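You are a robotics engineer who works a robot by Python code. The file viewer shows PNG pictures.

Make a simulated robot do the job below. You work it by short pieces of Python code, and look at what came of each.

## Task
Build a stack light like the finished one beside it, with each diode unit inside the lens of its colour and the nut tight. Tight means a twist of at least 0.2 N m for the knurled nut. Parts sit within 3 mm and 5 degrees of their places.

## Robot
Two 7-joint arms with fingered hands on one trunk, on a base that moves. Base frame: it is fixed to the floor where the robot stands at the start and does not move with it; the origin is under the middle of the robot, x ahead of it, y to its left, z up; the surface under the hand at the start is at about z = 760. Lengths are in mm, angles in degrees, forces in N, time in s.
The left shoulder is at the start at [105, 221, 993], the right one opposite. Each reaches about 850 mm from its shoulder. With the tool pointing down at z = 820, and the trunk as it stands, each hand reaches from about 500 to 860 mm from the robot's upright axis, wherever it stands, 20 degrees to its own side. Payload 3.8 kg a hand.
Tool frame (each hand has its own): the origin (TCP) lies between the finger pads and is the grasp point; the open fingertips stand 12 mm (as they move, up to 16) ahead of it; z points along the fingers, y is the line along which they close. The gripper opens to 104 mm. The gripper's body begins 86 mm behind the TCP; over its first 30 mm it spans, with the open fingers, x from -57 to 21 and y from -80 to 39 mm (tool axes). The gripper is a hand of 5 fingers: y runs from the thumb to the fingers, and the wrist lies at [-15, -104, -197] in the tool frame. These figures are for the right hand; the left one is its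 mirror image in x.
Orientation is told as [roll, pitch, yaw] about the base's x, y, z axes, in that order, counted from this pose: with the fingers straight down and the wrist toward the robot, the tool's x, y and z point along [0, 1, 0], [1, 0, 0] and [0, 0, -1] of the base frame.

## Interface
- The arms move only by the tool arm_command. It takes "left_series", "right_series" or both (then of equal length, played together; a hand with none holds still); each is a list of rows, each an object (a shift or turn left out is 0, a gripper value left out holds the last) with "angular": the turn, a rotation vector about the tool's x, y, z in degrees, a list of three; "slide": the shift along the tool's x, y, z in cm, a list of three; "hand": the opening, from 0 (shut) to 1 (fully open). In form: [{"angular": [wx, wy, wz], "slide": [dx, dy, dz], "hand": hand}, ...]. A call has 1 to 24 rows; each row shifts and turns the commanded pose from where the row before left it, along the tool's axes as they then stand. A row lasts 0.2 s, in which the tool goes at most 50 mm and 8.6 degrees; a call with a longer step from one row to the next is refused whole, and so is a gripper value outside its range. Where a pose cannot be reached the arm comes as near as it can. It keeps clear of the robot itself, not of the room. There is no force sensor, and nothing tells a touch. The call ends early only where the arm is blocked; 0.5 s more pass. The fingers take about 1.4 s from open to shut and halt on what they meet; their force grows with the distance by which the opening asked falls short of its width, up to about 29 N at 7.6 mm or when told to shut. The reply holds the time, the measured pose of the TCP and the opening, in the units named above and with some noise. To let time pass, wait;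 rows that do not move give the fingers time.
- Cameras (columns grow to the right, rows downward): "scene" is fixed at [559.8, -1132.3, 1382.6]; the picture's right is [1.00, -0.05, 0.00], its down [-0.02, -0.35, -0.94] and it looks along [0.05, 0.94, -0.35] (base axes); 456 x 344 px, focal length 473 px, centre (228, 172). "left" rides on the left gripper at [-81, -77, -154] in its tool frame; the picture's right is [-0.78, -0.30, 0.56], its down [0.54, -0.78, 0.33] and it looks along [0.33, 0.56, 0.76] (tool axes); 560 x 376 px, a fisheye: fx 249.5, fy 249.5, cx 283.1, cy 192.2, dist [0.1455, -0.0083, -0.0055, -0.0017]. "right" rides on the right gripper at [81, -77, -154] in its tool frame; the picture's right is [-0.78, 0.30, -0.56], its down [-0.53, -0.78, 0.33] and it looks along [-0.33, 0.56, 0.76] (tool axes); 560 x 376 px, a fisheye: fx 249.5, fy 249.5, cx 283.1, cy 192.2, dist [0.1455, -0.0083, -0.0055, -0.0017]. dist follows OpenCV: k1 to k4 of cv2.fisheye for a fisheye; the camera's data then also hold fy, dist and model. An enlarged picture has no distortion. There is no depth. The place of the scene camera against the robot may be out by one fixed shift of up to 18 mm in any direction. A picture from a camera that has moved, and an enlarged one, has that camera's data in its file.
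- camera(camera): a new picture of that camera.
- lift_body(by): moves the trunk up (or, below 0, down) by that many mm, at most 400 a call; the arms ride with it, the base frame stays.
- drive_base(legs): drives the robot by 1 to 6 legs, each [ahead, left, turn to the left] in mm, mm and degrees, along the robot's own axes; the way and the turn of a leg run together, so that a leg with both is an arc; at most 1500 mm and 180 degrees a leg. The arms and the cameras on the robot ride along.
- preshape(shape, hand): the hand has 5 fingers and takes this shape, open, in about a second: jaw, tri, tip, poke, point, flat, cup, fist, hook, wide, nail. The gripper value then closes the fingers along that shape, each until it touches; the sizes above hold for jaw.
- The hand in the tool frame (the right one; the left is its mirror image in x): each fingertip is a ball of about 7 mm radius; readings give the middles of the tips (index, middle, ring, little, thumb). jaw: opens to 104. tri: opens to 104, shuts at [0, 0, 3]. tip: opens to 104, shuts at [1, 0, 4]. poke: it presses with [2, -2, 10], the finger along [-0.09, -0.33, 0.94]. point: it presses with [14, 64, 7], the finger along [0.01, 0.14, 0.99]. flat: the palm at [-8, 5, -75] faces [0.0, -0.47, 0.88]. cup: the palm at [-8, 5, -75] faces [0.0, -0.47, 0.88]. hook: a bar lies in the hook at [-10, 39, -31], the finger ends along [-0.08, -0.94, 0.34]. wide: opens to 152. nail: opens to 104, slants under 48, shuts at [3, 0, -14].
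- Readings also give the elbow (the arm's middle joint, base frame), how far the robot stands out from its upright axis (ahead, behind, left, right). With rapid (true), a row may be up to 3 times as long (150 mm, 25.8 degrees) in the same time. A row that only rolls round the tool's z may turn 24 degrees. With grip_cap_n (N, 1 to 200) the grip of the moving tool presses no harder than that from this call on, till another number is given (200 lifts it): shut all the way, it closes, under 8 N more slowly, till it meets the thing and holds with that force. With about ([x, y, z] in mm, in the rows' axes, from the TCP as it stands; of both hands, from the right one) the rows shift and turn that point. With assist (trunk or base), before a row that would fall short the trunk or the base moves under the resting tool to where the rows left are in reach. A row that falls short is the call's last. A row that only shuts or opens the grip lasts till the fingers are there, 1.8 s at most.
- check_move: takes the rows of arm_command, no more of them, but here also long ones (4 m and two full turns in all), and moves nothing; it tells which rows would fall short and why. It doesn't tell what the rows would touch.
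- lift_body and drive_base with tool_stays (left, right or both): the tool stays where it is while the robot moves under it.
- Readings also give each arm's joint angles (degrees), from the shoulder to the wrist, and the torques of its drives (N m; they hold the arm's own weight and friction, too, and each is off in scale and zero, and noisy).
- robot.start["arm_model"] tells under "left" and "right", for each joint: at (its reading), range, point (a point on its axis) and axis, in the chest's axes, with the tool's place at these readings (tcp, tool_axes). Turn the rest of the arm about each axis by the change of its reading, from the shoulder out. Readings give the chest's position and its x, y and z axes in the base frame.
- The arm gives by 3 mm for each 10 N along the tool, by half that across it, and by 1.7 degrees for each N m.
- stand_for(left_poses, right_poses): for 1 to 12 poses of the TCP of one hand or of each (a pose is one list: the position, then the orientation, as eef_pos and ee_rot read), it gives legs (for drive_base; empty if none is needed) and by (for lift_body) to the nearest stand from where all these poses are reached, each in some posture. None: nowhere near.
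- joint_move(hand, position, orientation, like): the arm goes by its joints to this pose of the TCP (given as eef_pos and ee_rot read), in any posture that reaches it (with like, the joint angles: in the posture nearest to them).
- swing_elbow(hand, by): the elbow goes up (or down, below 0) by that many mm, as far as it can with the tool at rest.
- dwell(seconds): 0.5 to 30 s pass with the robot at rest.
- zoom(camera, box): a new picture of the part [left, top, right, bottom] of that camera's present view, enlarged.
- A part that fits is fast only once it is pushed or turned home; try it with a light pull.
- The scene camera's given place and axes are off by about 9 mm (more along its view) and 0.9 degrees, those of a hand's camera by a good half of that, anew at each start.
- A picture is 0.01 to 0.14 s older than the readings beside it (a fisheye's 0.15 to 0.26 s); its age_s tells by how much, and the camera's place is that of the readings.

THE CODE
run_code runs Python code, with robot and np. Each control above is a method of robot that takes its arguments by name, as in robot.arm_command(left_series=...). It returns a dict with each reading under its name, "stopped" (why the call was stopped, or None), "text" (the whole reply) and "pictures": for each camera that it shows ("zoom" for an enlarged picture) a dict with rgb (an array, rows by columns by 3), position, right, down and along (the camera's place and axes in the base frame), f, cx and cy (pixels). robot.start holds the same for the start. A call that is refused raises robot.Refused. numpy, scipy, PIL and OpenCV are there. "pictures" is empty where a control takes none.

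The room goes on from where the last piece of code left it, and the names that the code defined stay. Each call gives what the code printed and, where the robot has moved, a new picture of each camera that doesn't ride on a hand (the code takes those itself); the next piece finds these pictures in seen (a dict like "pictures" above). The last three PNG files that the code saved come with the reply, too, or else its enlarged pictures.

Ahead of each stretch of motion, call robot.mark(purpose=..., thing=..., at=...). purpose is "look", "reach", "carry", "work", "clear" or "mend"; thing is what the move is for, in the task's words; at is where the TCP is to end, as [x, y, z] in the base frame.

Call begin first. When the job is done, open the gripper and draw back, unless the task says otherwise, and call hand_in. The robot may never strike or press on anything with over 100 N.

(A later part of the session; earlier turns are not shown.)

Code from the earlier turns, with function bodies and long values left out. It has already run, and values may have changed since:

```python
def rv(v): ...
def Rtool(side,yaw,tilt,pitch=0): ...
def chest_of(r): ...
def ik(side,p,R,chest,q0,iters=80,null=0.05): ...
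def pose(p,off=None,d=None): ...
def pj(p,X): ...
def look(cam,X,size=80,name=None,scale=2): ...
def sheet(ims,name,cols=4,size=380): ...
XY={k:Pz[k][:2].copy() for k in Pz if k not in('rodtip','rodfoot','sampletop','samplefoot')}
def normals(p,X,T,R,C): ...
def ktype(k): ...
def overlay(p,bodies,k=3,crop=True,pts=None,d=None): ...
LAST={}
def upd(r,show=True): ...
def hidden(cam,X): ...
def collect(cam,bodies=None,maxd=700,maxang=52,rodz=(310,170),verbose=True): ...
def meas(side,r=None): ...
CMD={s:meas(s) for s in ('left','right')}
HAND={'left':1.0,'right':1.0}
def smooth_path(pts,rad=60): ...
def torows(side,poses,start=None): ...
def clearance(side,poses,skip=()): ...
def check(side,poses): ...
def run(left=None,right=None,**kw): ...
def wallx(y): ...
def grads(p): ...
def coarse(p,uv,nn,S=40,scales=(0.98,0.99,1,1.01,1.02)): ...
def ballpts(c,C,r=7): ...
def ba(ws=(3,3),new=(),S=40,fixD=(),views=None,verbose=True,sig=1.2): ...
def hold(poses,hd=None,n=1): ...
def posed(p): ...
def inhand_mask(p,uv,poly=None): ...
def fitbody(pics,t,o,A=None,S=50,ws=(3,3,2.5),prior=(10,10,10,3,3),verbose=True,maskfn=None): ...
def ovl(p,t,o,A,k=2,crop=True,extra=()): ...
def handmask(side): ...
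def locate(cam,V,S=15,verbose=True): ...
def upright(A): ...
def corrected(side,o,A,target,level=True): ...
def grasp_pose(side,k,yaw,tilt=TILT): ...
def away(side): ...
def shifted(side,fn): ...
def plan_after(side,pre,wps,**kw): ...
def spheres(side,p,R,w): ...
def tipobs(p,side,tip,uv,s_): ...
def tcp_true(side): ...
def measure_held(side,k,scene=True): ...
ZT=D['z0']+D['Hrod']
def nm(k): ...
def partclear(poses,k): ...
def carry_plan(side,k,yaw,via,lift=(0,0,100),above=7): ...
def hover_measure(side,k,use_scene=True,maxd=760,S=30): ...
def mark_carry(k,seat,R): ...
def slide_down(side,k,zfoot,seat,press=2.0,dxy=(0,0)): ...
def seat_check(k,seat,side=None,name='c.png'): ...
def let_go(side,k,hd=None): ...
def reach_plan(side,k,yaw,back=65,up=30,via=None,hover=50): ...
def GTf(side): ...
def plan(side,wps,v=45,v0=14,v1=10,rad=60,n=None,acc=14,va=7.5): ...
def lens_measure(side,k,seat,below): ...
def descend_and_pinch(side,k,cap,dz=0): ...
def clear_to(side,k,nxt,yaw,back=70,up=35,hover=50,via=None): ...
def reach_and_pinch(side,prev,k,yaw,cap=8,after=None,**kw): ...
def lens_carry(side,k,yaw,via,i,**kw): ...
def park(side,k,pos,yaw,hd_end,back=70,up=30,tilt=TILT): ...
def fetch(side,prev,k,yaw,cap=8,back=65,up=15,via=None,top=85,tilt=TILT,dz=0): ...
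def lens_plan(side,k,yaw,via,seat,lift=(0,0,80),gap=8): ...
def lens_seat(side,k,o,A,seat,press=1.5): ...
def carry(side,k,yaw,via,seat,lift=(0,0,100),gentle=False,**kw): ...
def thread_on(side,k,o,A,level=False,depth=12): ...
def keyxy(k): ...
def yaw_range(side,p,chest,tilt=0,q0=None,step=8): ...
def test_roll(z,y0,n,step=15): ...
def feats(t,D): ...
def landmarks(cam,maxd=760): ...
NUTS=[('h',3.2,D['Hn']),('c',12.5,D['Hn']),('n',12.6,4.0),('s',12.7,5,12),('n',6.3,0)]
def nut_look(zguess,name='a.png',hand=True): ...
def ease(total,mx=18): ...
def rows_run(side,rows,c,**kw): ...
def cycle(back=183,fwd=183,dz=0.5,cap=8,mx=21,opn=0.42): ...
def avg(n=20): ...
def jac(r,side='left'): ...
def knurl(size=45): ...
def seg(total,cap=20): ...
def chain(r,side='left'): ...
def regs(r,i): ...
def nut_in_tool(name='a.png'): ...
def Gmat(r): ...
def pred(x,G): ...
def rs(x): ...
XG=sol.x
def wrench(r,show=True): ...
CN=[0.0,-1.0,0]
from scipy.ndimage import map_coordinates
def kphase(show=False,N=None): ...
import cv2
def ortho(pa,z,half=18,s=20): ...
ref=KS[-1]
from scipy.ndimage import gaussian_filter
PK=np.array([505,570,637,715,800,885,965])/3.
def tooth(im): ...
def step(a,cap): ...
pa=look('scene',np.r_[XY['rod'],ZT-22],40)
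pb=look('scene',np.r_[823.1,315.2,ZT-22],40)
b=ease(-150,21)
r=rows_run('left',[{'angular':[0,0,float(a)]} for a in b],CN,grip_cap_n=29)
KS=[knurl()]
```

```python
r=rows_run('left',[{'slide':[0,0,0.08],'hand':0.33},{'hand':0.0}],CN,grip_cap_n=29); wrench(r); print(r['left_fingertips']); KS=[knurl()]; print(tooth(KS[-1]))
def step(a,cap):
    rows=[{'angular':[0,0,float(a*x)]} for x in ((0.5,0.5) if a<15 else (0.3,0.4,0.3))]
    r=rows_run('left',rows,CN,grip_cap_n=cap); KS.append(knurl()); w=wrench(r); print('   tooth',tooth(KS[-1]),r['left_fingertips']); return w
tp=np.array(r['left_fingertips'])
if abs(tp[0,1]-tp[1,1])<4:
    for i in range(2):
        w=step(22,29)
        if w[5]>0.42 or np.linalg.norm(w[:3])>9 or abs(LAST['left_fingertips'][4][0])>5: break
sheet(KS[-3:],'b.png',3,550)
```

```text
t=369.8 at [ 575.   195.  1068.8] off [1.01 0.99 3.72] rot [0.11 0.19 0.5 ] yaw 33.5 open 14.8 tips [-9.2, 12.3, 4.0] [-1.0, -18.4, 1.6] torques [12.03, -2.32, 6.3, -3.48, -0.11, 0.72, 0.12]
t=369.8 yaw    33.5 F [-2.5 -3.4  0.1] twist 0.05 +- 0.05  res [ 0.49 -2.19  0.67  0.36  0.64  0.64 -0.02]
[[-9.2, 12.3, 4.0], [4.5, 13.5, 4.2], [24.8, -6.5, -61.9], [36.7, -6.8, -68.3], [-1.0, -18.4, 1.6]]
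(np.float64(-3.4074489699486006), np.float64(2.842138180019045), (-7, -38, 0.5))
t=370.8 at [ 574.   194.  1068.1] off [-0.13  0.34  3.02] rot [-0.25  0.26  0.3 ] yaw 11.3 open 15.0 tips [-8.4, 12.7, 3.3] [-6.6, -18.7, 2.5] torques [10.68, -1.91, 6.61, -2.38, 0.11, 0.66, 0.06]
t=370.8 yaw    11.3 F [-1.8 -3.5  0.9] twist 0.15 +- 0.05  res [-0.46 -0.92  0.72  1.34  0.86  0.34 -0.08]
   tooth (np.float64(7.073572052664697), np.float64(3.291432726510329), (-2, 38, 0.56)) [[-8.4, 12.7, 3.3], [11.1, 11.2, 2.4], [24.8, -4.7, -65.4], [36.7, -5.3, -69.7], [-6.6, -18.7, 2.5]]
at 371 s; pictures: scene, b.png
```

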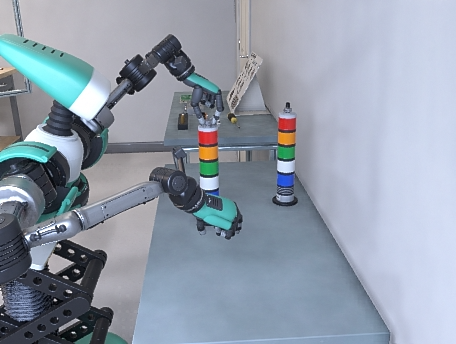

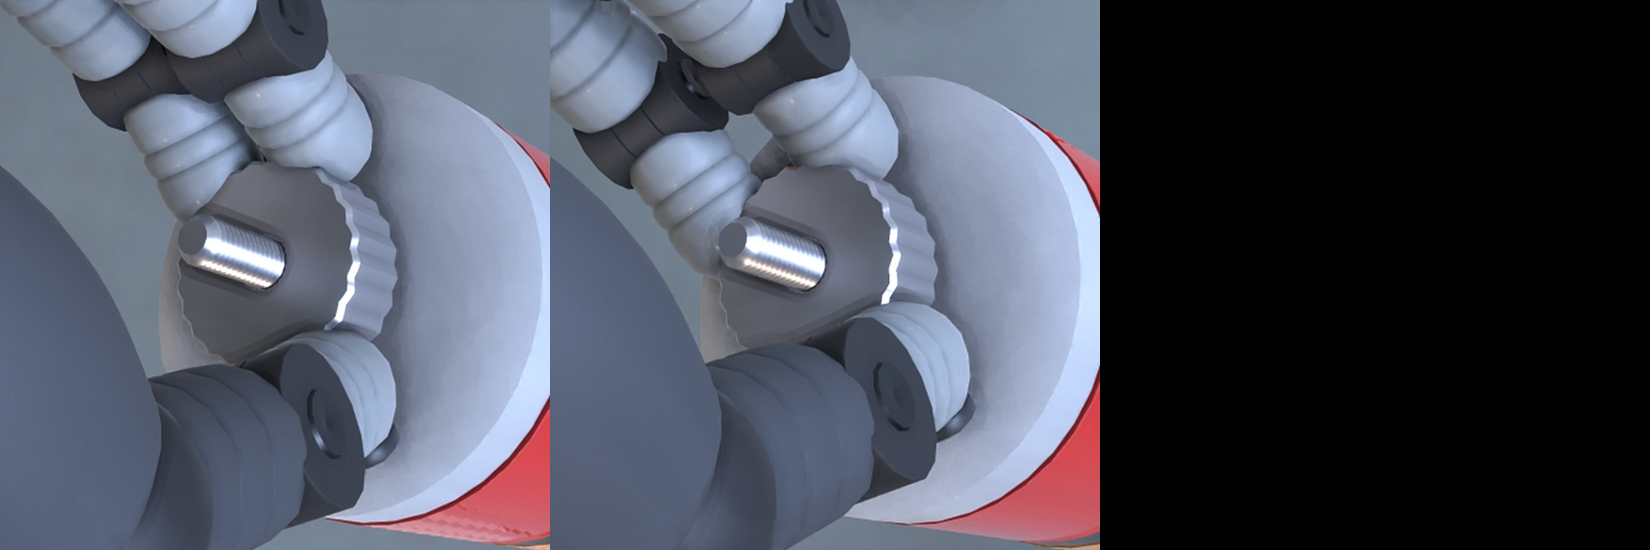

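```python
def findtip(im):
    g=gaussian_filter(im.astype(float).mean(2),0.7); gy,gx=np.gradient(g); best=None
    t=np.radians(np.arange(-100,101,8)); a,b,rot=13.5,17.5,np.radians(18)
    ex=a*np.cos(t)*np.cos(rot)-b*np.sin(t)*np.sin(rot); ey=a*np.cos(t)*np.sin(rot)+b*np.sin(t)*np.cos(rot); nx,ny=ex/np.hypot(ex,ey),ey/np.hypot(ex,ey)
    t2=np.radians(np.arange(0,360,30)); ix,iy=8*np.cos(t2),10*np.sin(t2)
    for v in range(215,275):
        for u in range(160,215):
            s=np.sqrt(np.clip(map_coordinates(gx,[v+ey,u+ex],order=1)*nx+map_coordinates(gy,[v+ey,u+ex],order=1)*ny,0,None)).mean()-0.25*map_coordinates(g,[v+iy,u+ix],order=1).std()
            if best is None or s>best[0]: best=(s,u,v)
    return best
T0=findtip(ref); print(T0)
def tooth(im):
    g=gaussian_filter(im.astype(float).mean(2),0.8); s,u,v=findtip(im); du,dv=u-T0[1],v-T0[2]
    ys=np.arange(205,298); x0=np.polyval(np.polyfit([173,190,212,238,267,295,322],[314,328,340,347,349,343,332],3),ys); xs=[]
    for y,x in zip(ys,x0):
        a=int(x+du-9); row=g[y+dv,a:a+21]; gr=np.clip(np.diff(row),0,None)**2; xs.append(a+(gr*np.arange(20)).sum()/gr.sum())
    ang=np.interp(ys,PK,np.arange(7)*15.); ph=np.radians(ang*24); X=np.c_[np.cos(ph),np.sin(ph),np.vander((ys-240)/60,3)]
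    c=np.linalg.lstsq(X,np.array(xs),rcond=None)[0]
    return round(np.degrees(np.arctan2(c[1],c[0]))/24,1),round(np.hypot(c[0],c[1]),2),(du,dv,round(s,2))
print(tooth(ref),[tooth(k) for k in KS])
for i in range(2):
    r=upd(robot.dwell(seconds=0.5)); wrench(r); KS.append(knurl()); print('  ',r['left_fingertips'],tooth(KS[-1]))
sheet(KS[-3:],'b.png',3,550)
```

```text
(np.float64(2.5802906840184394), 186, 240)
(np.float64(-0.1), np.float64(1.61), (0, 0, np.float64(2.58))) [(np.float64(-1.2), np.float64(1.56), (10, 2, np.float64(3.55))), (np.float64(-6.1), np.float64(1.54), (0, 4, np.float64(3.71)))]
t=371.3 yaw    11.3 F [-1.8 -2.4  1.6] twist 0.06 +- 0.05  res [-0.25 -1.39 -0.03  0.88  0.75  0.25 -0.03]
   [[-8.4, 12.7, 3.3], [11.1, 11.2, 2.4], [25.1, -4.5, -65.0], [36.7, -5.3, -69.7], [-5.3, -18.5, 2.0]] (np.float64(7.0), np.float64(1.56), (1, 3, np.float64(3.63)))
t=371.8 yaw    11.4 F [-1.  -2.7  1.2] twist 0.09 +- 0.05  res [ 0.25 -1.52 -0.11  0.82  0.75  0.1  -0.1 ]
   [[-8.4, 12.7, 3.3], [11.1, 11.2, 2.4], [25.1, -4.5, -65.0], [36.7, -5.3, -69.7], [-3.4, -17.8, 1.7]] (np.float64(-7.2), np.float64(1.59), (-3, 4, np.float64(3.65)))
at 372 s; pictures: scene, b.png
```

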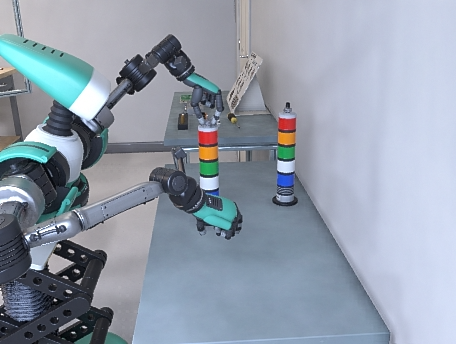

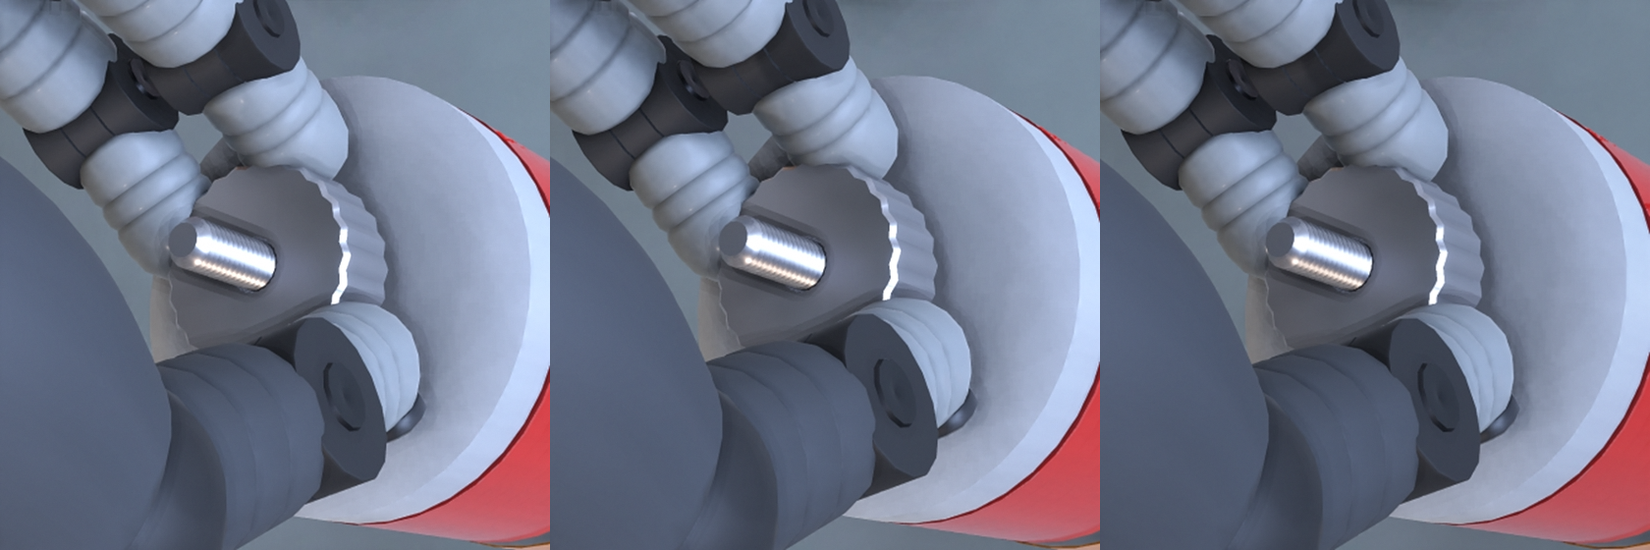

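```python
w=step(10,29)
r=upd(robot.dwell(seconds=1.0)); wrench(r); KS.append(knurl()); print('  ',r['left_eef_pos'],r['left_opening'],r['left_fingertips'],tooth(KS[-1]))
sheet(KS[-3:],'b.png',3,550)
```

```text
t=372.7 at [ 575.1  188.3 1067.4] off [ 0.95 -5.19  2.32] rot [-0.1 -0.1  0.1] yaw 1.1 open 10.8 tips [-7.3, 7.4, 2.9] [4.0, -15.9, 0.7] torques [10.62, 0.76, 4.51, -3.28, -0.5, -1.11, -0.24]
t=372.7 yaw     1.1 F [ 6.5 -2.6  2. ] twist 0.13 +- 0.05  res [-0.41  2.   -1.51  0.38  0.21 -1.51 -0.38]
   tooth (np.float64(6.3), np.float64(1.05), (19, -16, np.float64(-0.16))) [[-7.3, 7.4, 2.9], [7.9, 12.9, 4.6], [25.1, -4.5, -65.0], [36.7, -5.3, -69.7], [4.0, -15.9, 0.7]]
t=373.7 yaw     1.0 F [ 7.4 -2.7  1.7] twist 0.06 +- 0.05  res [-0.56  1.81 -1.56 -0.05  0.11 -1.79 -0.38]
   [575.0, 188.2, 1067.5] 9.9 [[-7.3, 7.4, 2.9], [8.9, 13.4, 5.1], [25.1, -4.5, -65.0], [36.7, -5.3, -69.7], [3.1, -15.7, 1.8]] (np.float64(1.7), np.float64(1.16), (-26, 12, np.float64(0.98)))
at 374 s; pictures: scene, b.png
```

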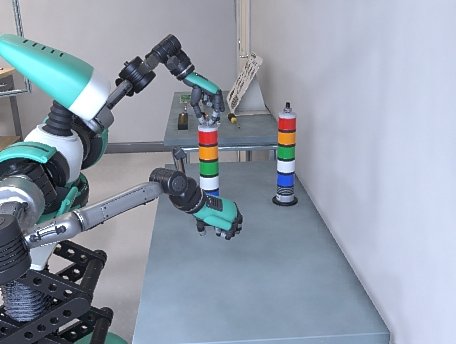

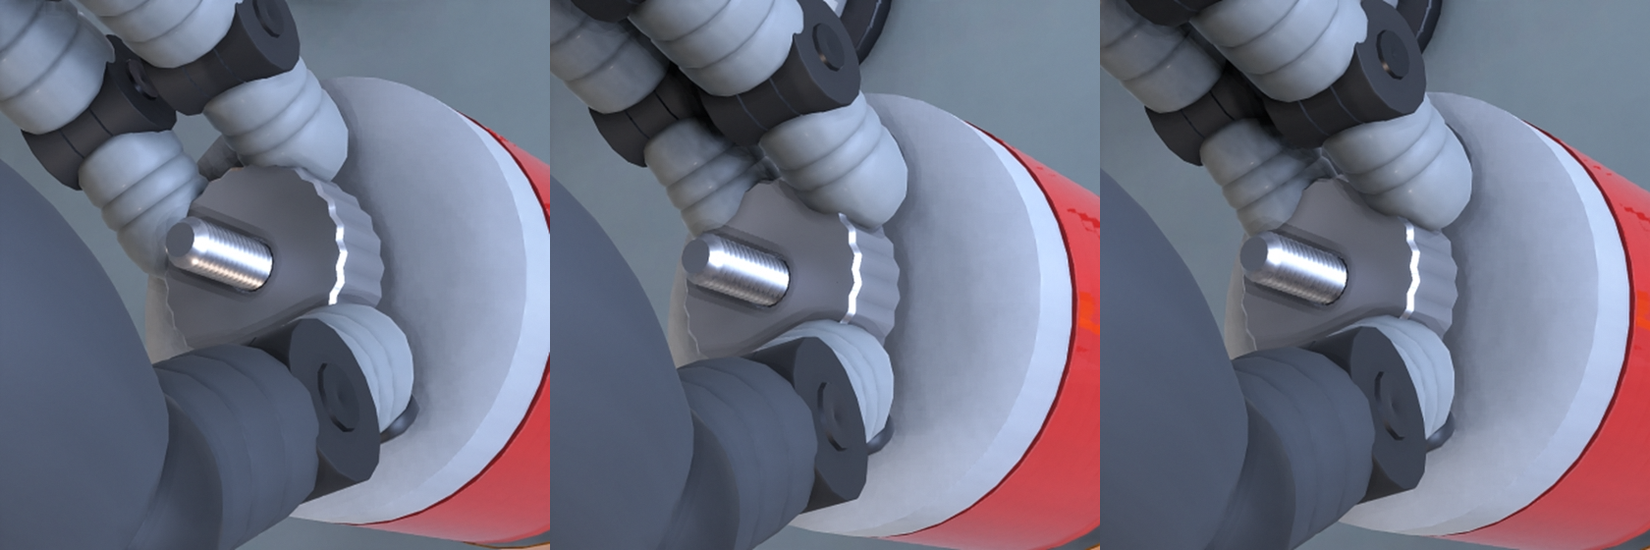

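```python
PC=np.array([-0.3,-1.5,3.2])      # pinch centre in the tool
NC=np.r_[XY['rod'],ZT-27.5+9.3]
def Rside(psi,th): return Rtool('left',psi,0)@rv([0,-th,0])
print(np.round(Rside(0,84),2))
def sidepose(psi,th,c=None):
    R=Rside(psi,th); return ((NC if c is None else c)-R@PC,R)
for psi0,psi1 in [(50,10),(35,-10),(20,-25),(5,-40)]:
    P=[(*sidepose(1+(psi0-1)*s,84*s),0.5) for s in np.linspace(0,1,13)[1:]]+[(*sidepose(psi0+(psi1-psi0)*s,84),0.5) for s in np.linspace(0,1,8)[1:]]
    print('---',psi0,psi1); clearance('left',P[:12]); clearance('left',P); print(robot.check_move(left_series=torows('left',P))['text'][:400])
```

```text
[[ 0.    1.    0.  ]
 [ 0.1   0.   -0.99]
 [-0.99  0.   -0.1 ]]
--- 50 10
left 12 rows; joint margin 0 ; near: {'ik': (-284, 11), 'rod': (12, 0), 'stack': (1, 6)} q [112.  56. -68. 144.  31. -93. 163.]
left 19 rows; joint margin 0 ; near: {'ik': (-299, 12), 'rod': (12, 0), 'stack': (1, 6)} q [ 82.  87. -48. 138.  71. -18. 115.]
left hand would fall short: row 10, 11, 12 (row 10: joint 4 at its end (1 is at the shoulder); short by 3.0 mm and 6.0 degrees; another posture of the arm reaches the last pose; with assist the robot looks for a place from which the rows are in reach)
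left fingertips at the last pose, as now bent (base frame): [[583.0, 194.0, 1074.0], [589.0, 195.0, 1057.0], [560.0, 262.0, 1048.0], [557.0, 268.0, 
--- 35 -10
left 12 rows; joint margin 0 ; near: {'ik': (-202, 11), 'rod': (12, 0), 'stack': (1, 6)} q [ 97.  77. -56. 144.  40. -53. 150.]
left 19 rows; joint margin 0 ; near: {'ik': (-202, 11), 'rod': (12, 0), 'stack': (1, 6)} q [ 81.  79. -48. 122. 141. -29.  40.]
left hand would fall short: row 11, 12 (row 11: joint 4 at its end (1 is at the shoulder); short by 3.0 mm and 8.0 degrees; another posture of the arm reaches the last pose; with assist the robot looks for a place from which the rows are in reach)
left fingertips at the last pose, as now bent (base frame): [[583.0, 191.0, 1074.0], [589.0, 190.0, 1057.0], [584.0, 263.0, 1048.0], [583.0, 270.0, 1037
--- 20 -25
left 12 rows; joint margin 0 ; near: {'rod': (12, 0), 'stack': (1, 6)} q [109.  87. -73. 144.  43. -29. 146.]
left 19 rows; joint margin 0 ; near: {'rod': (12, 0), 'stack': (1, 6)} q [ 91.  70. -58. 108. 156. -46.  24.]
every row is in reach
left fingertips at the last pose, as now bent (base frame): [[582.0, 189.0, 1074.0], [588.0, 186.0, 1057.0], [602.0, 258.0, 1048.0], [603.0, 265.0, 1037.0], [562.0, 201.0, 1063.0]]
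--- 5 -40
left 12 rows; joint margin 10 ; near: {'rod': (12, 0), 'stack': (1, 6)} q [107.  87. -74. 134.  98. -15.  88.]
left 19 rows; joint margin 9 ; near: {'rod': (12, 0), 'stack': (1, 6)} q [ 87.  57. -50.  94. 153. -66.  23.]
every row is in reach
left fingertips at the last pose, as now bent (base frame): [[581.0, 187.0, 1074.0], [586.0, 183.0, 1057.0], [618.0, 249.0, 1048.0], [621.0, 255.0, 1036.0], [565.0, 203.0, 1063.0]]
at 374 s; pictures: scene
```

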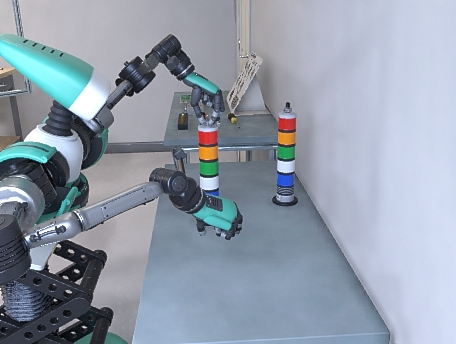

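```python
def sph_clear(p,R,w):
    S=spheres('left',p,R,w); zt=ZT-27.5
    d1=np.hypot(np.maximum(np.linalg.norm(S[:,:2]-XY['rod'],axis=1)-28,0),np.maximum(S[:,2]-zt,0))-S[:,3]
    d2=np.hypot(np.maximum(np.linalg.norm(S[:,:2]-XY['rod'],axis=1)-3,0),np.maximum(S[:,2]-ZT,0))-S[:,3]
    return np.minimum(d1,d2)
for w in (104,50,17):
    print(w,np.min([sph_clear(*sidepose(0,84*s),w) for s in (np.linspace(0,1,15) if w>20 else [1])],0).round(0)[:18])
def jac2(r):
    J=jac(r); return J
def twist_sd(q,th):
    r={'left_joint angles':q}; J=jac(r); Q=rv([0,-th,0])   # tool <- upright frame
    B=np.zeros((6,6)); B[:3,:3]=Q.T; B[3:,3:]=Q.T; J=J@B
    pr=np.array([30,30,30,0.1,0.05,1.0]); W=1/np.array([.3,.3,.16,.16,.04,.045,.028]); Hh=(J*W[:,None]).T@(J*W[:,None])+np.diag(1/pr**2)
    return np.sqrt(np.linalg.inv(Hh)[5,5])
ch=chest_of(LAST)
for th in (70,84):
    q=np.array(LAST['left_joint angles'])
    for s in np.linspace(0,1,13)[1:]: q,e,a,pts=ik('left',*sidepose(1-6*s,th*s),ch,q,iters=30,null=0.02)
    for psi in range(-5,-75,-10):
        q,e,a,pts=ik('left',*sidepose(psi,th),ch,q,iters=30,null=0.02); print(th,psi,q.round(0),round(e,1),pts[3].round(0),round(twist_sd(q,th),3))
P=[(*sidepose(1-6*s,84*s),0.5) for s in np.linspace(0,1,13)[1:]]+[(*sidepose(-5-60*s,84),0.5) for s in np.linspace(0,1,9)[1:]]
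clearance('left',P); print(robot.check_move(left_series=torows('left',P))['text'][:200])
```

```text
104 [26. 30. 37. 46. 23. 26. 35. 49. 14. 21. 26.  2. 16. 15. 18. 33. 37. 57.]
50 [ 3. 11. 26. 46.  1.  9. 28. 49. 14. 21. 26.  2. 16. 15. 18. 33. 37. 57.]
17 [ 1.  5. 21. 46.  1.  2. 25. 49. 14. 21. 26.  2. 16. 15. 18. 33. 37. 57.]
70 -5 [107.  80. -66. 124. 119. -35.  61.] 0.0 [ 252.  598. 1011.] 0.173
70 -15 [103.  75. -63. 116. 134. -43.  43.] 0.0 [ 276.  591. 1005.] 0.179
70 -25 [100.  68. -60. 107. 141. -53.  32.] 0.0 [305. 578. 996.] 0.186
70 -35 [ 98.  61. -57.  98. 144. -64.  25.] 0.0 [337. 559. 987.] 0.194
70 -45 [ 97.  53. -54.  88. 145. -76.  20.] 0.0 [369. 533. 979.] 0.202
70 -55 [ 98.  44. -53.  78. 145. -87.  17.] 0.0 [399. 502. 977.] 0.212
70 -65 [100.  36. -51.  68. 145. -99.  13.] 0.0 [424. 467. 980.] 0.222
84 -5 [ 97.  83. -65. 126. 139. -22.  45.] 0.0 [ 236.  603. 1001.] 0.226
84 -15 [ 93.  77. -60. 117. 152. -33.  30.] 0.0 [263. 595. 991.] 0.224
84 -25 [ 89.  70. -56. 108. 154. -46.  25.] 0.0 [295. 582. 976.] 0.231
84 -35 [ 88.  61. -52.  99. 154. -59.  23.] 0.0 [329. 561. 961.] 0.234
84 -45 [ 88.  52. -50.  89. 153. -72.  22.] 0.0 [363. 533. 950.] 0.234
84 -55 [ 89.  43. -47.  79. 151. -85.  21.] 0.0 [394. 500. 945.] 0.235
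84 -65 [ 92.  34. -46.  68. 150. -97.  20.] 0.0 [421. 463. 947.] 0.238
left 20 rows; joint margin 10 ; near: {'rod': (12, 0), 'stack': (1, 6)} q [ 90.  33. -43.  68. 147. -98.  22.]
every row is in reach
left fingertips at the last pose, as now bent (base frame): [[577.0, 186.0, 1074.0], [580.0, 180.0, 1057.0], [637.0, 226.0, 1048.0], [642.0, 230.0, 1036.0], [570.0, 207.0, 1063.0
at 374 s; pictures: scene
```

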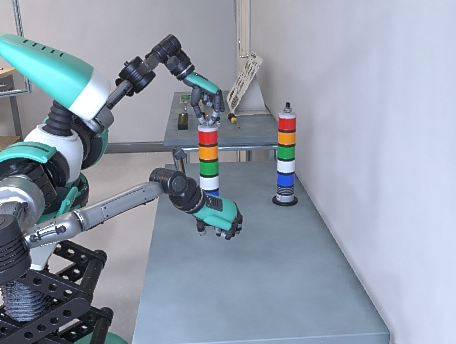

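```python
pe,Re=sidepose(1,84,NC+[0,0,2.0])
robot.mark(purpose='reach',thing='knurled nut',at=pe.round(1).tolist())
r=rows_run('left',[{'hand':0.7}],CN,grip_cap_n=29)
r=upd(robot.preshape(shape='tip',hand='left')); HAND['left']=1.0; print(r['left_fingertips'])
SC=[look('scene',np.r_[XY['rod'],ZT-20],40)]
p0,R0_=CMD['left']; c0=p0+R0_@PC; psi0=np.degrees(np.arctan2(R0_[1,1],R0_[0,1])); print('pinch centre cmd',c0,'psi',psi0)
s=np.cumsum(ease(84,7.8))/84
P=[(*sidepose(psi0,84*x,c0+(NC+[0,0,2.0]-c0)*min(1,2*x)),1.0-0.42*x) for x in s]
clearance('left',P); rr=robot.check_move(left_series=torows('left',P)); print(rr['text'][:100])
assert rr['text'].startswith('every row')
r=run(left=hold(P)); print(r['left_joint angles'],r['left_fingertips'])
pa=look('left',np.r_[XY['rod'],ZT-18],100); pb=look('scene',np.r_[XY['rod'],ZT-18],60)
sheet([pa['rgb'],pb['rgb'][60:280,80:380]],'a.png',2,800)
```

```text
t=375.3 at [ 574.6  192.1 1067. ] off [ 0.45 -1.39  1.92] rot [-0.2  0.1  0.1] yaw 1.1 open 72.0 tips [-8.9, 43.5, 4.2] [0.5, -43.7, 4.1] torques [11.45, -2.37, 6.01, -3.74, -0.69, 0.45, 0.13]
[[-0.4, 59.2, 1.9], [8.3, -2.8, -45.8], [25.4, -6.7, -55.9], [36.2, -8.1, -62.0], [0.3, -59.4, 1.3]]
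pinch centre cmd [ 572.66  193.16 1061.88] psi 1.0000000000000107
left 13 rows; joint margin 13 ; near: {'rod': (9, 0), 'stack': (3, 12)} q [103.  85. -71. 131. 118. -16.  68.]
every row is in reach
left fingertips at the last pose, as now bent (base frame): [[635.0, 196.0, 10
t=379.7 left at [ 575.3  195.  1068.8] off [-0.17 -2.03  2.69] rot [-0.   0.2  0.2] open 60.3 tips [0.7, 36.9, 4.1] [-0.6, -37.8, 3.2]
[119.5, 85.2, -85.5, 131.1, 117.7, -16.0, 69.4] [[0.7, 36.9, 4.1], [9.6, -4.2, -47.3], [25.3, -6.8, -55.6], [36.2, -8.1, -62.0], [-0.6, -37.8, 3.2]]
at 380 s; pictures: scene, a.png
```

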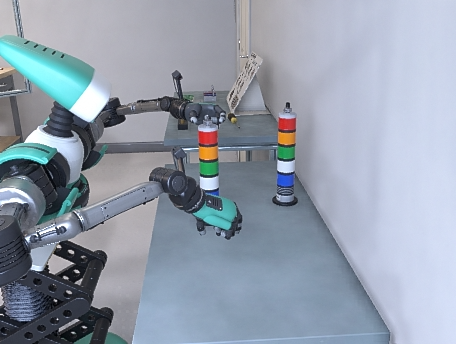

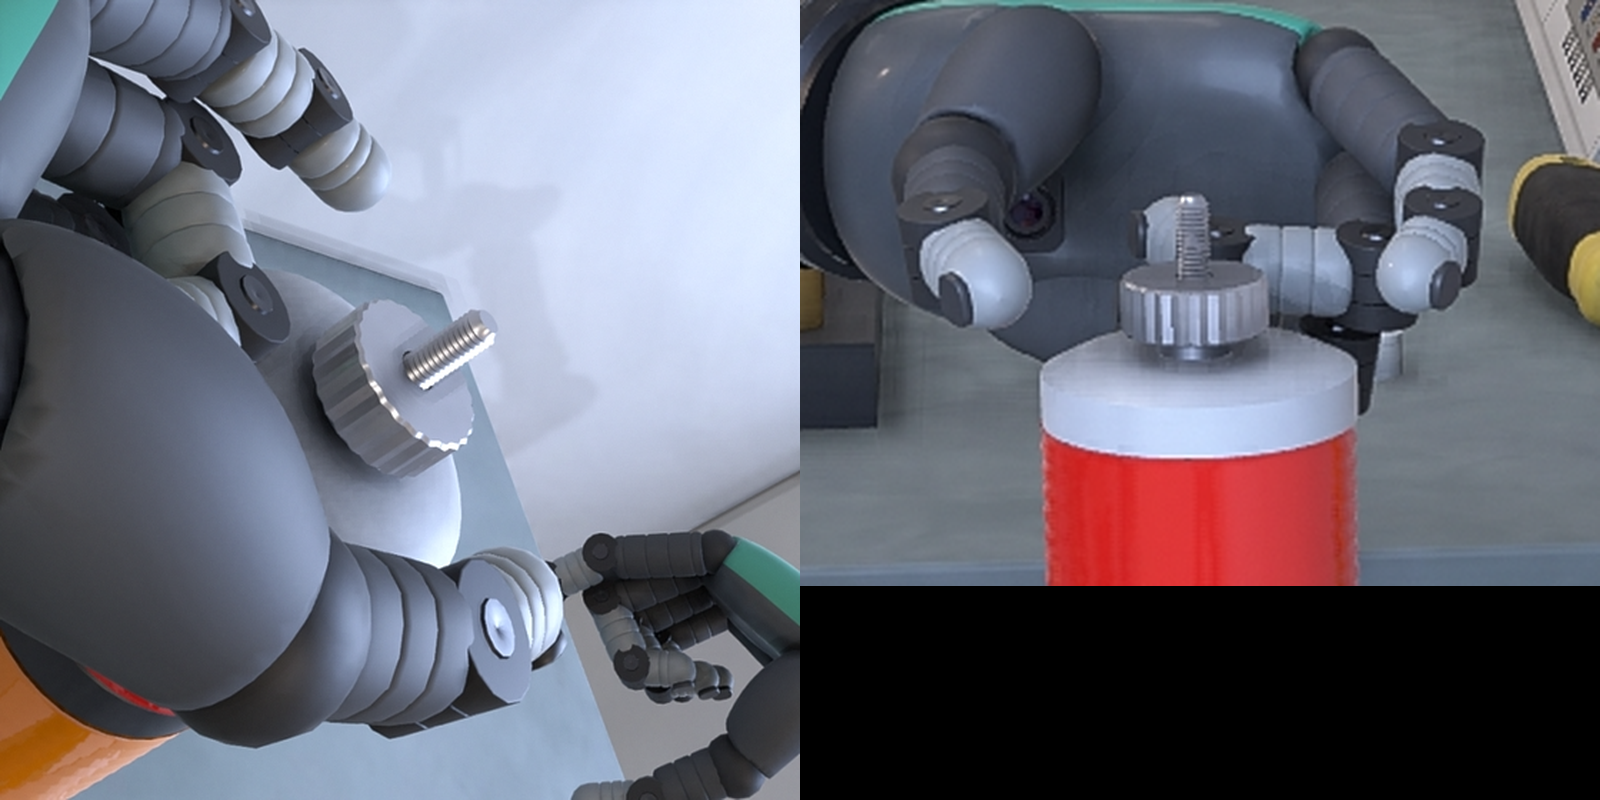

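```python
def side_measure(name='a.png',mask=True):
    pa=look('left',np.r_[XY['rod'],ZT-18],70); tt,Rr=tcp_true('left')
    o,A=fitbody([pa],NUTS,np.r_[XY['rod'],ZT-27.5],None,maskfn=handmask('left') if mask else None,S=45,prior=(6,6,6,0.5,0.5),verbose=False)
    c=Rr.T@(o+[0,0,8.7]-tt); R,C=pose(pa); d=Rr.T@(o+[0,0,8.7]-C); d/=np.linalg.norm(d)
    print('knurl middle in the tool',c,'ray',d,'world',o-np.r_[XY['rod'],ZT],'tcp',tt)
    pb=look('scene',np.r_[XY['rod'],ZT-18],60); im=cv2.resize(pb['rgb'],None,fx=4,fy=4,interpolation=cv2.INTER_CUBIC)
    p_,R_=meas('left'); tp=np.array(LAST['left_fingertips'])
    for X,col in [(p_+R_@tp[0],(255,0,255)),(p_+R_@tp[4],(255,0,255)),(np.r_[XY['rod'],ZT-27.5+8.7],(0,255,0))]:
        uv=(pj(pb,X)[0]+0.5)*4-0.5; rad=np.linalg.norm(pj(pb,X+[7,0,0])[0]-pj(pb,X)[0])*4; cv2.circle(im,(int(uv[0]),int(uv[1])),int(rad),col,1); cv2.circle(im,(int(uv[0]),int(uv[1])),2,col,-1)
    sheet([ovl(pa,NUTS,o,A,crop=False),im[4*110:4*230,4*130:4*330]],name,2,800); return c,d
c,d=side_measure()
```

```text
knurl middle in the tool [ 4.07 -2.27  1.39] ray [0.43 0.4  0.81] world [ -0.51   1.05 -27.08] tcp [ 575.78  195.85 1068.08]
at 380 s; pictures: a.png
```

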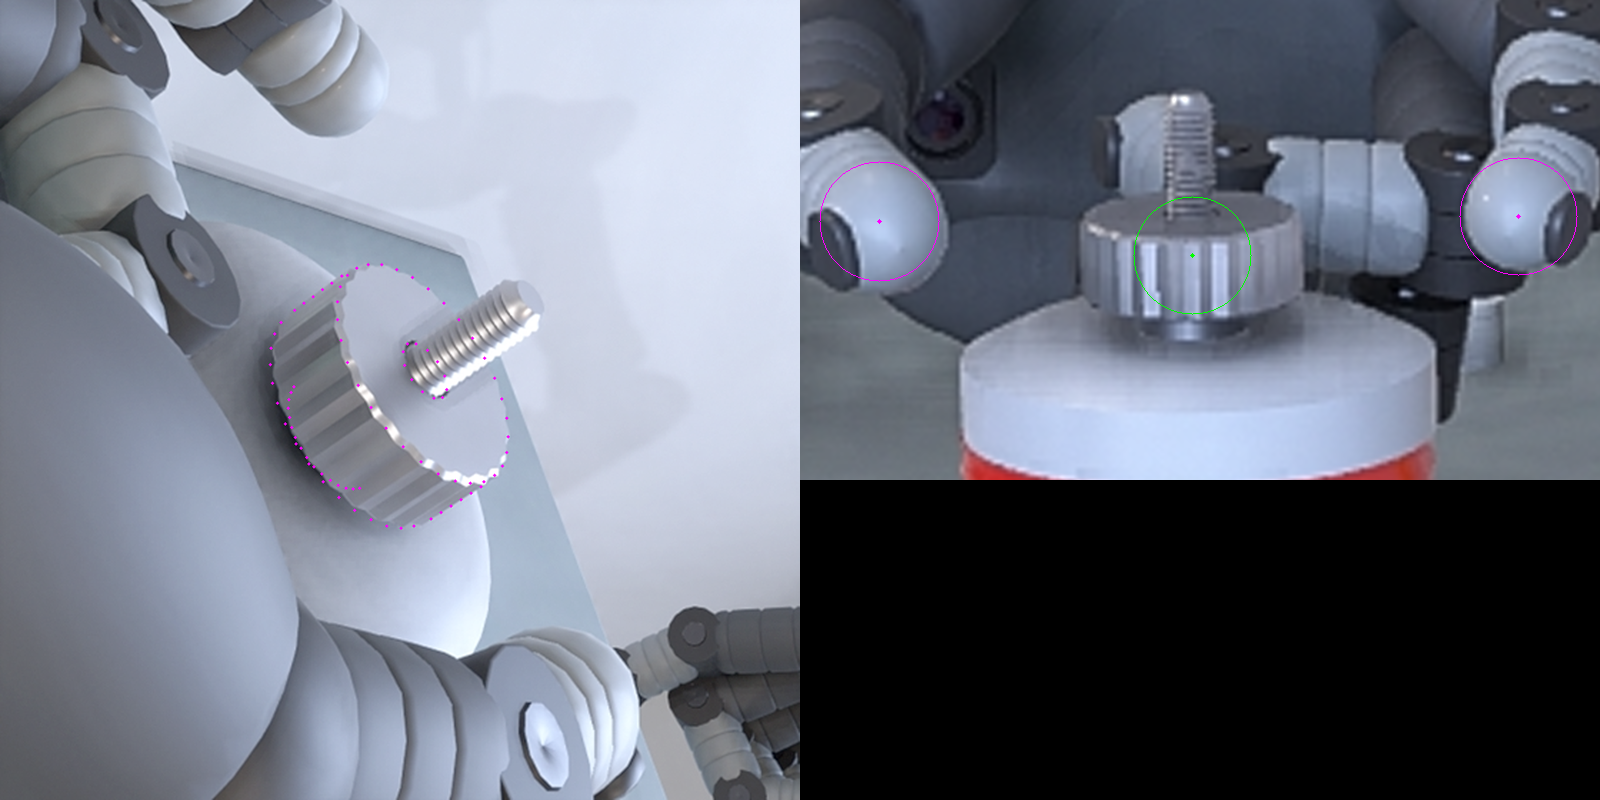

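```python
def sphase(n=3):
    th=np.radians(np.linspace(-90-42,-90+42,169)); hh=np.linspace(5.5,12,14); acc=0
    for i in range(n):
        pb=look('scene',np.r_[XY['rod'],ZT-18],40); g=pb['rgb'].astype(float).mean(2)
        X=np.stack([np.broadcast_to(XY['rod'][0]+12.3*np.cos(th),(14,169)),np.broadcast_to(XY['rod'][1]+12.3*np.sin(th),(14,169)),np.broadcast_to(ZT-27.5+hh[:,None],(14,169))],-1).reshape(-1,3)
        uv=pj(pb,X); acc=acc+map_coordinates(g,[uv[:,1],uv[:,0]],order=1).reshape(14,169).mean(0)/n
    f=acc-gaussian_filter(acc,20); w=np.hanning(169); z=(f*w*np.exp(1j*24*th)).sum()/w.sum()
    return round(float(-np.degrees(np.angle(z))/24),1),round(float(abs(z)),1),pb
ph,am_,pb=sphase(); print('stripe phase (clockwise +)',ph,am_); SC=[pb]
p,R=CMD['left']; robot.mark(purpose='work',thing='knurled nut',at=(p+R@np.array([3.1,-0.5,-1.0])).round(1).tolist())
r=rows_run('left',[{'slide':[0.18,-0.03,-0.06],'hand':0.48},{'slide':[0.13,-0.02,-0.04],'hand':0.38},{'hand':0.0}],PC,grip_cap_n=29); wrench(r); print(r['left_fingertips'])
ph,am_,pb=sphase(); print('stripe phase',ph,am_); SC.append(pb)
c,d=side_measure()
```

```text
stripe phase (clockwise +) 1.3 6.0
t=382.9 at [ 574.7  197.1 1065.6] off [-0.25 -1.24  2.46] rot [ 0.1  0.2 -0. ] yaw 1.0 open 17.4 tips [-0.6, 14.8, 4.1] [0.4, -19.0, 3.2] torques [8.25, -0.53, 7.69, -3.31, 0.01, 1.8, 0.2]
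t=382.9 yaw     1.0 F [-2.1  3.8 -2.1] twist -0.03 +- 0.05  res [ 0.57  0.78  1.01 -2.6  -0.09  0.66  0.12]
[[-0.6, 14.8, 4.1], [8.3, -3.8, -58.3], [24.2, -6.7, -65.2], [36.4, -6.2, -69.9], [0.4, -19.0, 3.2]]
stripe phase 0.4 5.7
knurl middle in the tool [ 1.73 -1.51  3.91] ray [0.41 0.4  0.82] world [ -0.01  -1.68 -27.28] tcp [ 575.47  195.84 1065.83]
at 383 s; pictures: scene, a.png
```

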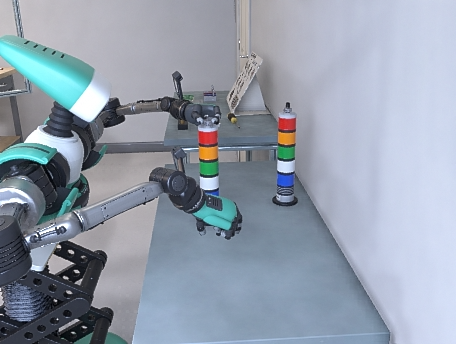

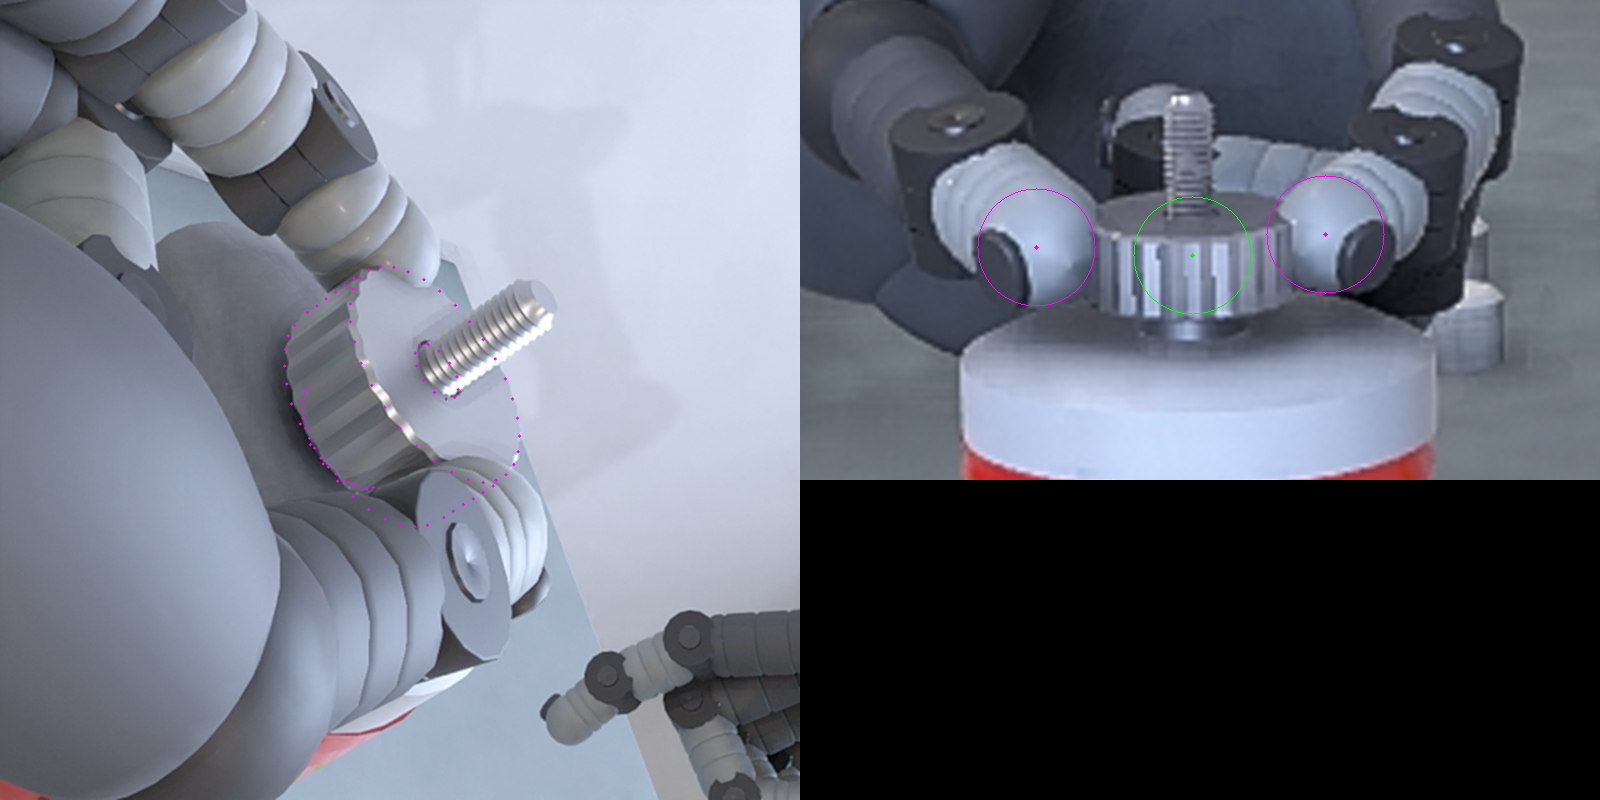

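```python
PC2=np.array([1.5,-1.5,3.5])
def wrench2(r):
    e=(np.array(r['left_joint torques'])-pred(XG,Gmat(r)))/XG[21:28]; Q=rv([0,-84,0]); B=np.zeros((6,6)); B[:3,:3]=Q.T; B[3:,3:]=Q.T; J=jac(r)@B
    pr=np.array([30,30,30,0.1,0.05,1.0]); W=1/np.array([.3,.3,.16,.16,.04,.045,.028]); Hh=(J*W[:,None]).T@(J*W[:,None])+np.diag(1/pr**2); w=np.linalg.solve(Hh,(J*W[:,None]).T@(e*W))
    print(f"    F(back,across,down) {np.round(w[:3],1)} moments {np.round(w[3:],2)} res {np.round(e,2)}"); return w
def sstep(a,cap=29):
    ax=CMD['left'][1].T@np.array([0,0,-1.0]); n=int(np.ceil(a/5.5))
    r=rows_run('left',[{'angular':(ax*a/n).tolist()} for i in range(n)],PC2,grip_cap_n=cap); w=wrench2(r)
    ph,am_,pb=sphase(); SC.append(pb); print('    stripe phase',ph,am_); return ph,w
wrench2(LAST)
ph,w=sstep(10)
c,d=side_measure()
```

```text
F(back,across,down) [ 2.3  4.8 -2.4] moments [0.   0.05 0.5 ] res [ 0.57  0.78  1.01 -2.6  -0.09  0.66  0.12]
t=383.7 at [ 577.2  196.  1065.9] off [ 1.69 -2.04  2.76] rot [-0.13 -0.18  0.5 ] yaw -8.5 open 17.3 tips [-1.2, 14.3, 3.1] [-0.7, -19.5, 3.0] torques [10.39, 0.26, 8.04, -2.31, 0.53, 1.21, 0.19]
    F(back,across,down) [ 3.7  2.1 -2.3] moments [0.02 0.06 0.55] res [ 1.61  0.84  0.92 -1.93  0.07  0.44  0.11]
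    stripe phase 1.2 6.9
knurl middle in the tool [ 0.62 -3.29  3.41] ray [0.41 0.4  0.82] world [ -1.6    0.7  -26.99] tcp [ 576.18  197.3  1064.97]
at 384 s; pictures: scene, a.png
```

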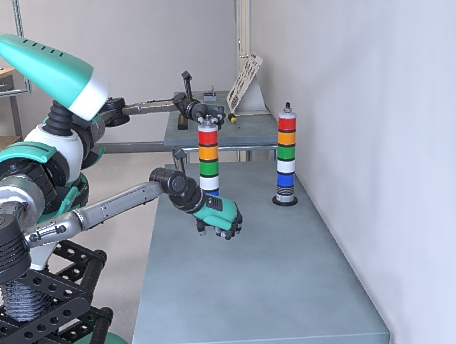

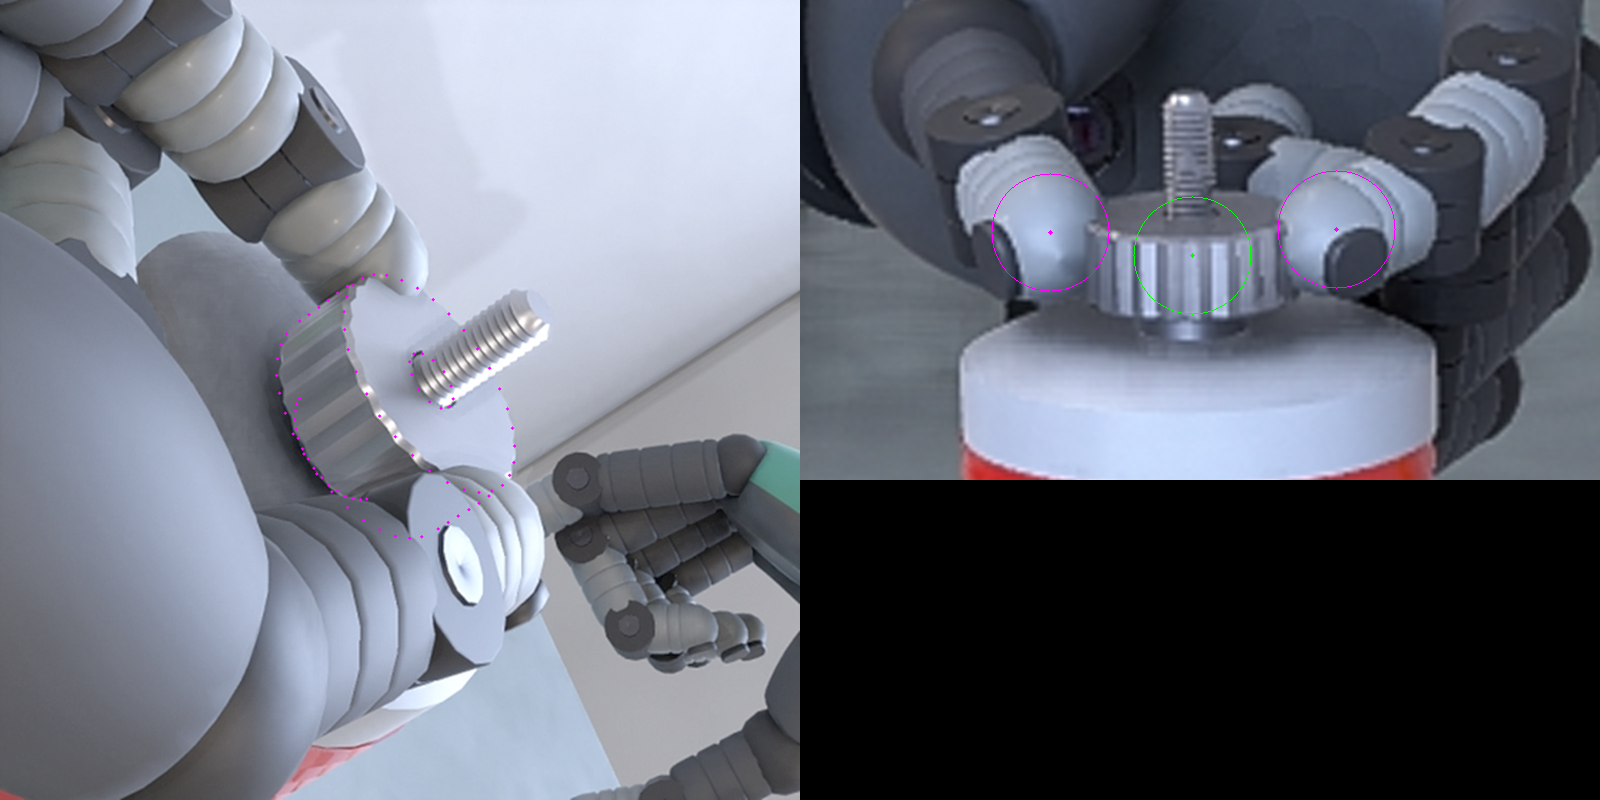

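```python
ph,w=sstep(10)
if np.linalg.norm(w[:3])<10 and abs(LAST['left_opening']-17)<3: ph,w=sstep(10)
c,d=side_measure()
sheet([s['rgb'][125:215,165:295] for s in SC[-4:]],'b.png',2,700)
```

```text
t=384.5 at [ 576.2  197.3 1066.3] off [ 0.19 -0.35  3.16] rot [0.  0.  0.5] yaw -18.5 open 17.3 tips [-1.2, 14.3, 3.1] [-0.7, -19.5, 3.0] torques [10.87, 0.94, 8.8, -1.79, 0.98, 0.95, 0.16]
    F(back,across,down) [ 3.9  0.7 -2.6] moments [-0.01  0.04  0.39] res [ 0.79  1.02  1.31 -1.7   0.25  0.36  0.08]
    stripe phase 6.2 7.7
t=385.3 at [ 578.3  198.5 1065.8] off [1.87 1.33 2.66] rot [-0.26  0.14  0.5 ] yaw -28.5 open 17.5 tips [-1.2, 14.3, 3.1] [-0.1, -19.1, 3.3] torques [11.75, 0.43, 8.23, 1.55, 1.26, 0.07, 0.04]
    F(back,across,down) [-1.6 -1.8 -0.8] moments [-0.05 -0.01  0.07] res [ 0.13 -0.54  0.54  1.13  0.33 -0.46 -0.04]
    stripe phase -3.6 7.6
knurl middle in the tool [ 0.43 -3.27  7.85] ray [0.4  0.39 0.83] world [ -0.82  -0.6  -26.58] tcp [ 579.79  198.46 1065.61]
at 385 s; pictures: scene, a.png, b.png
```

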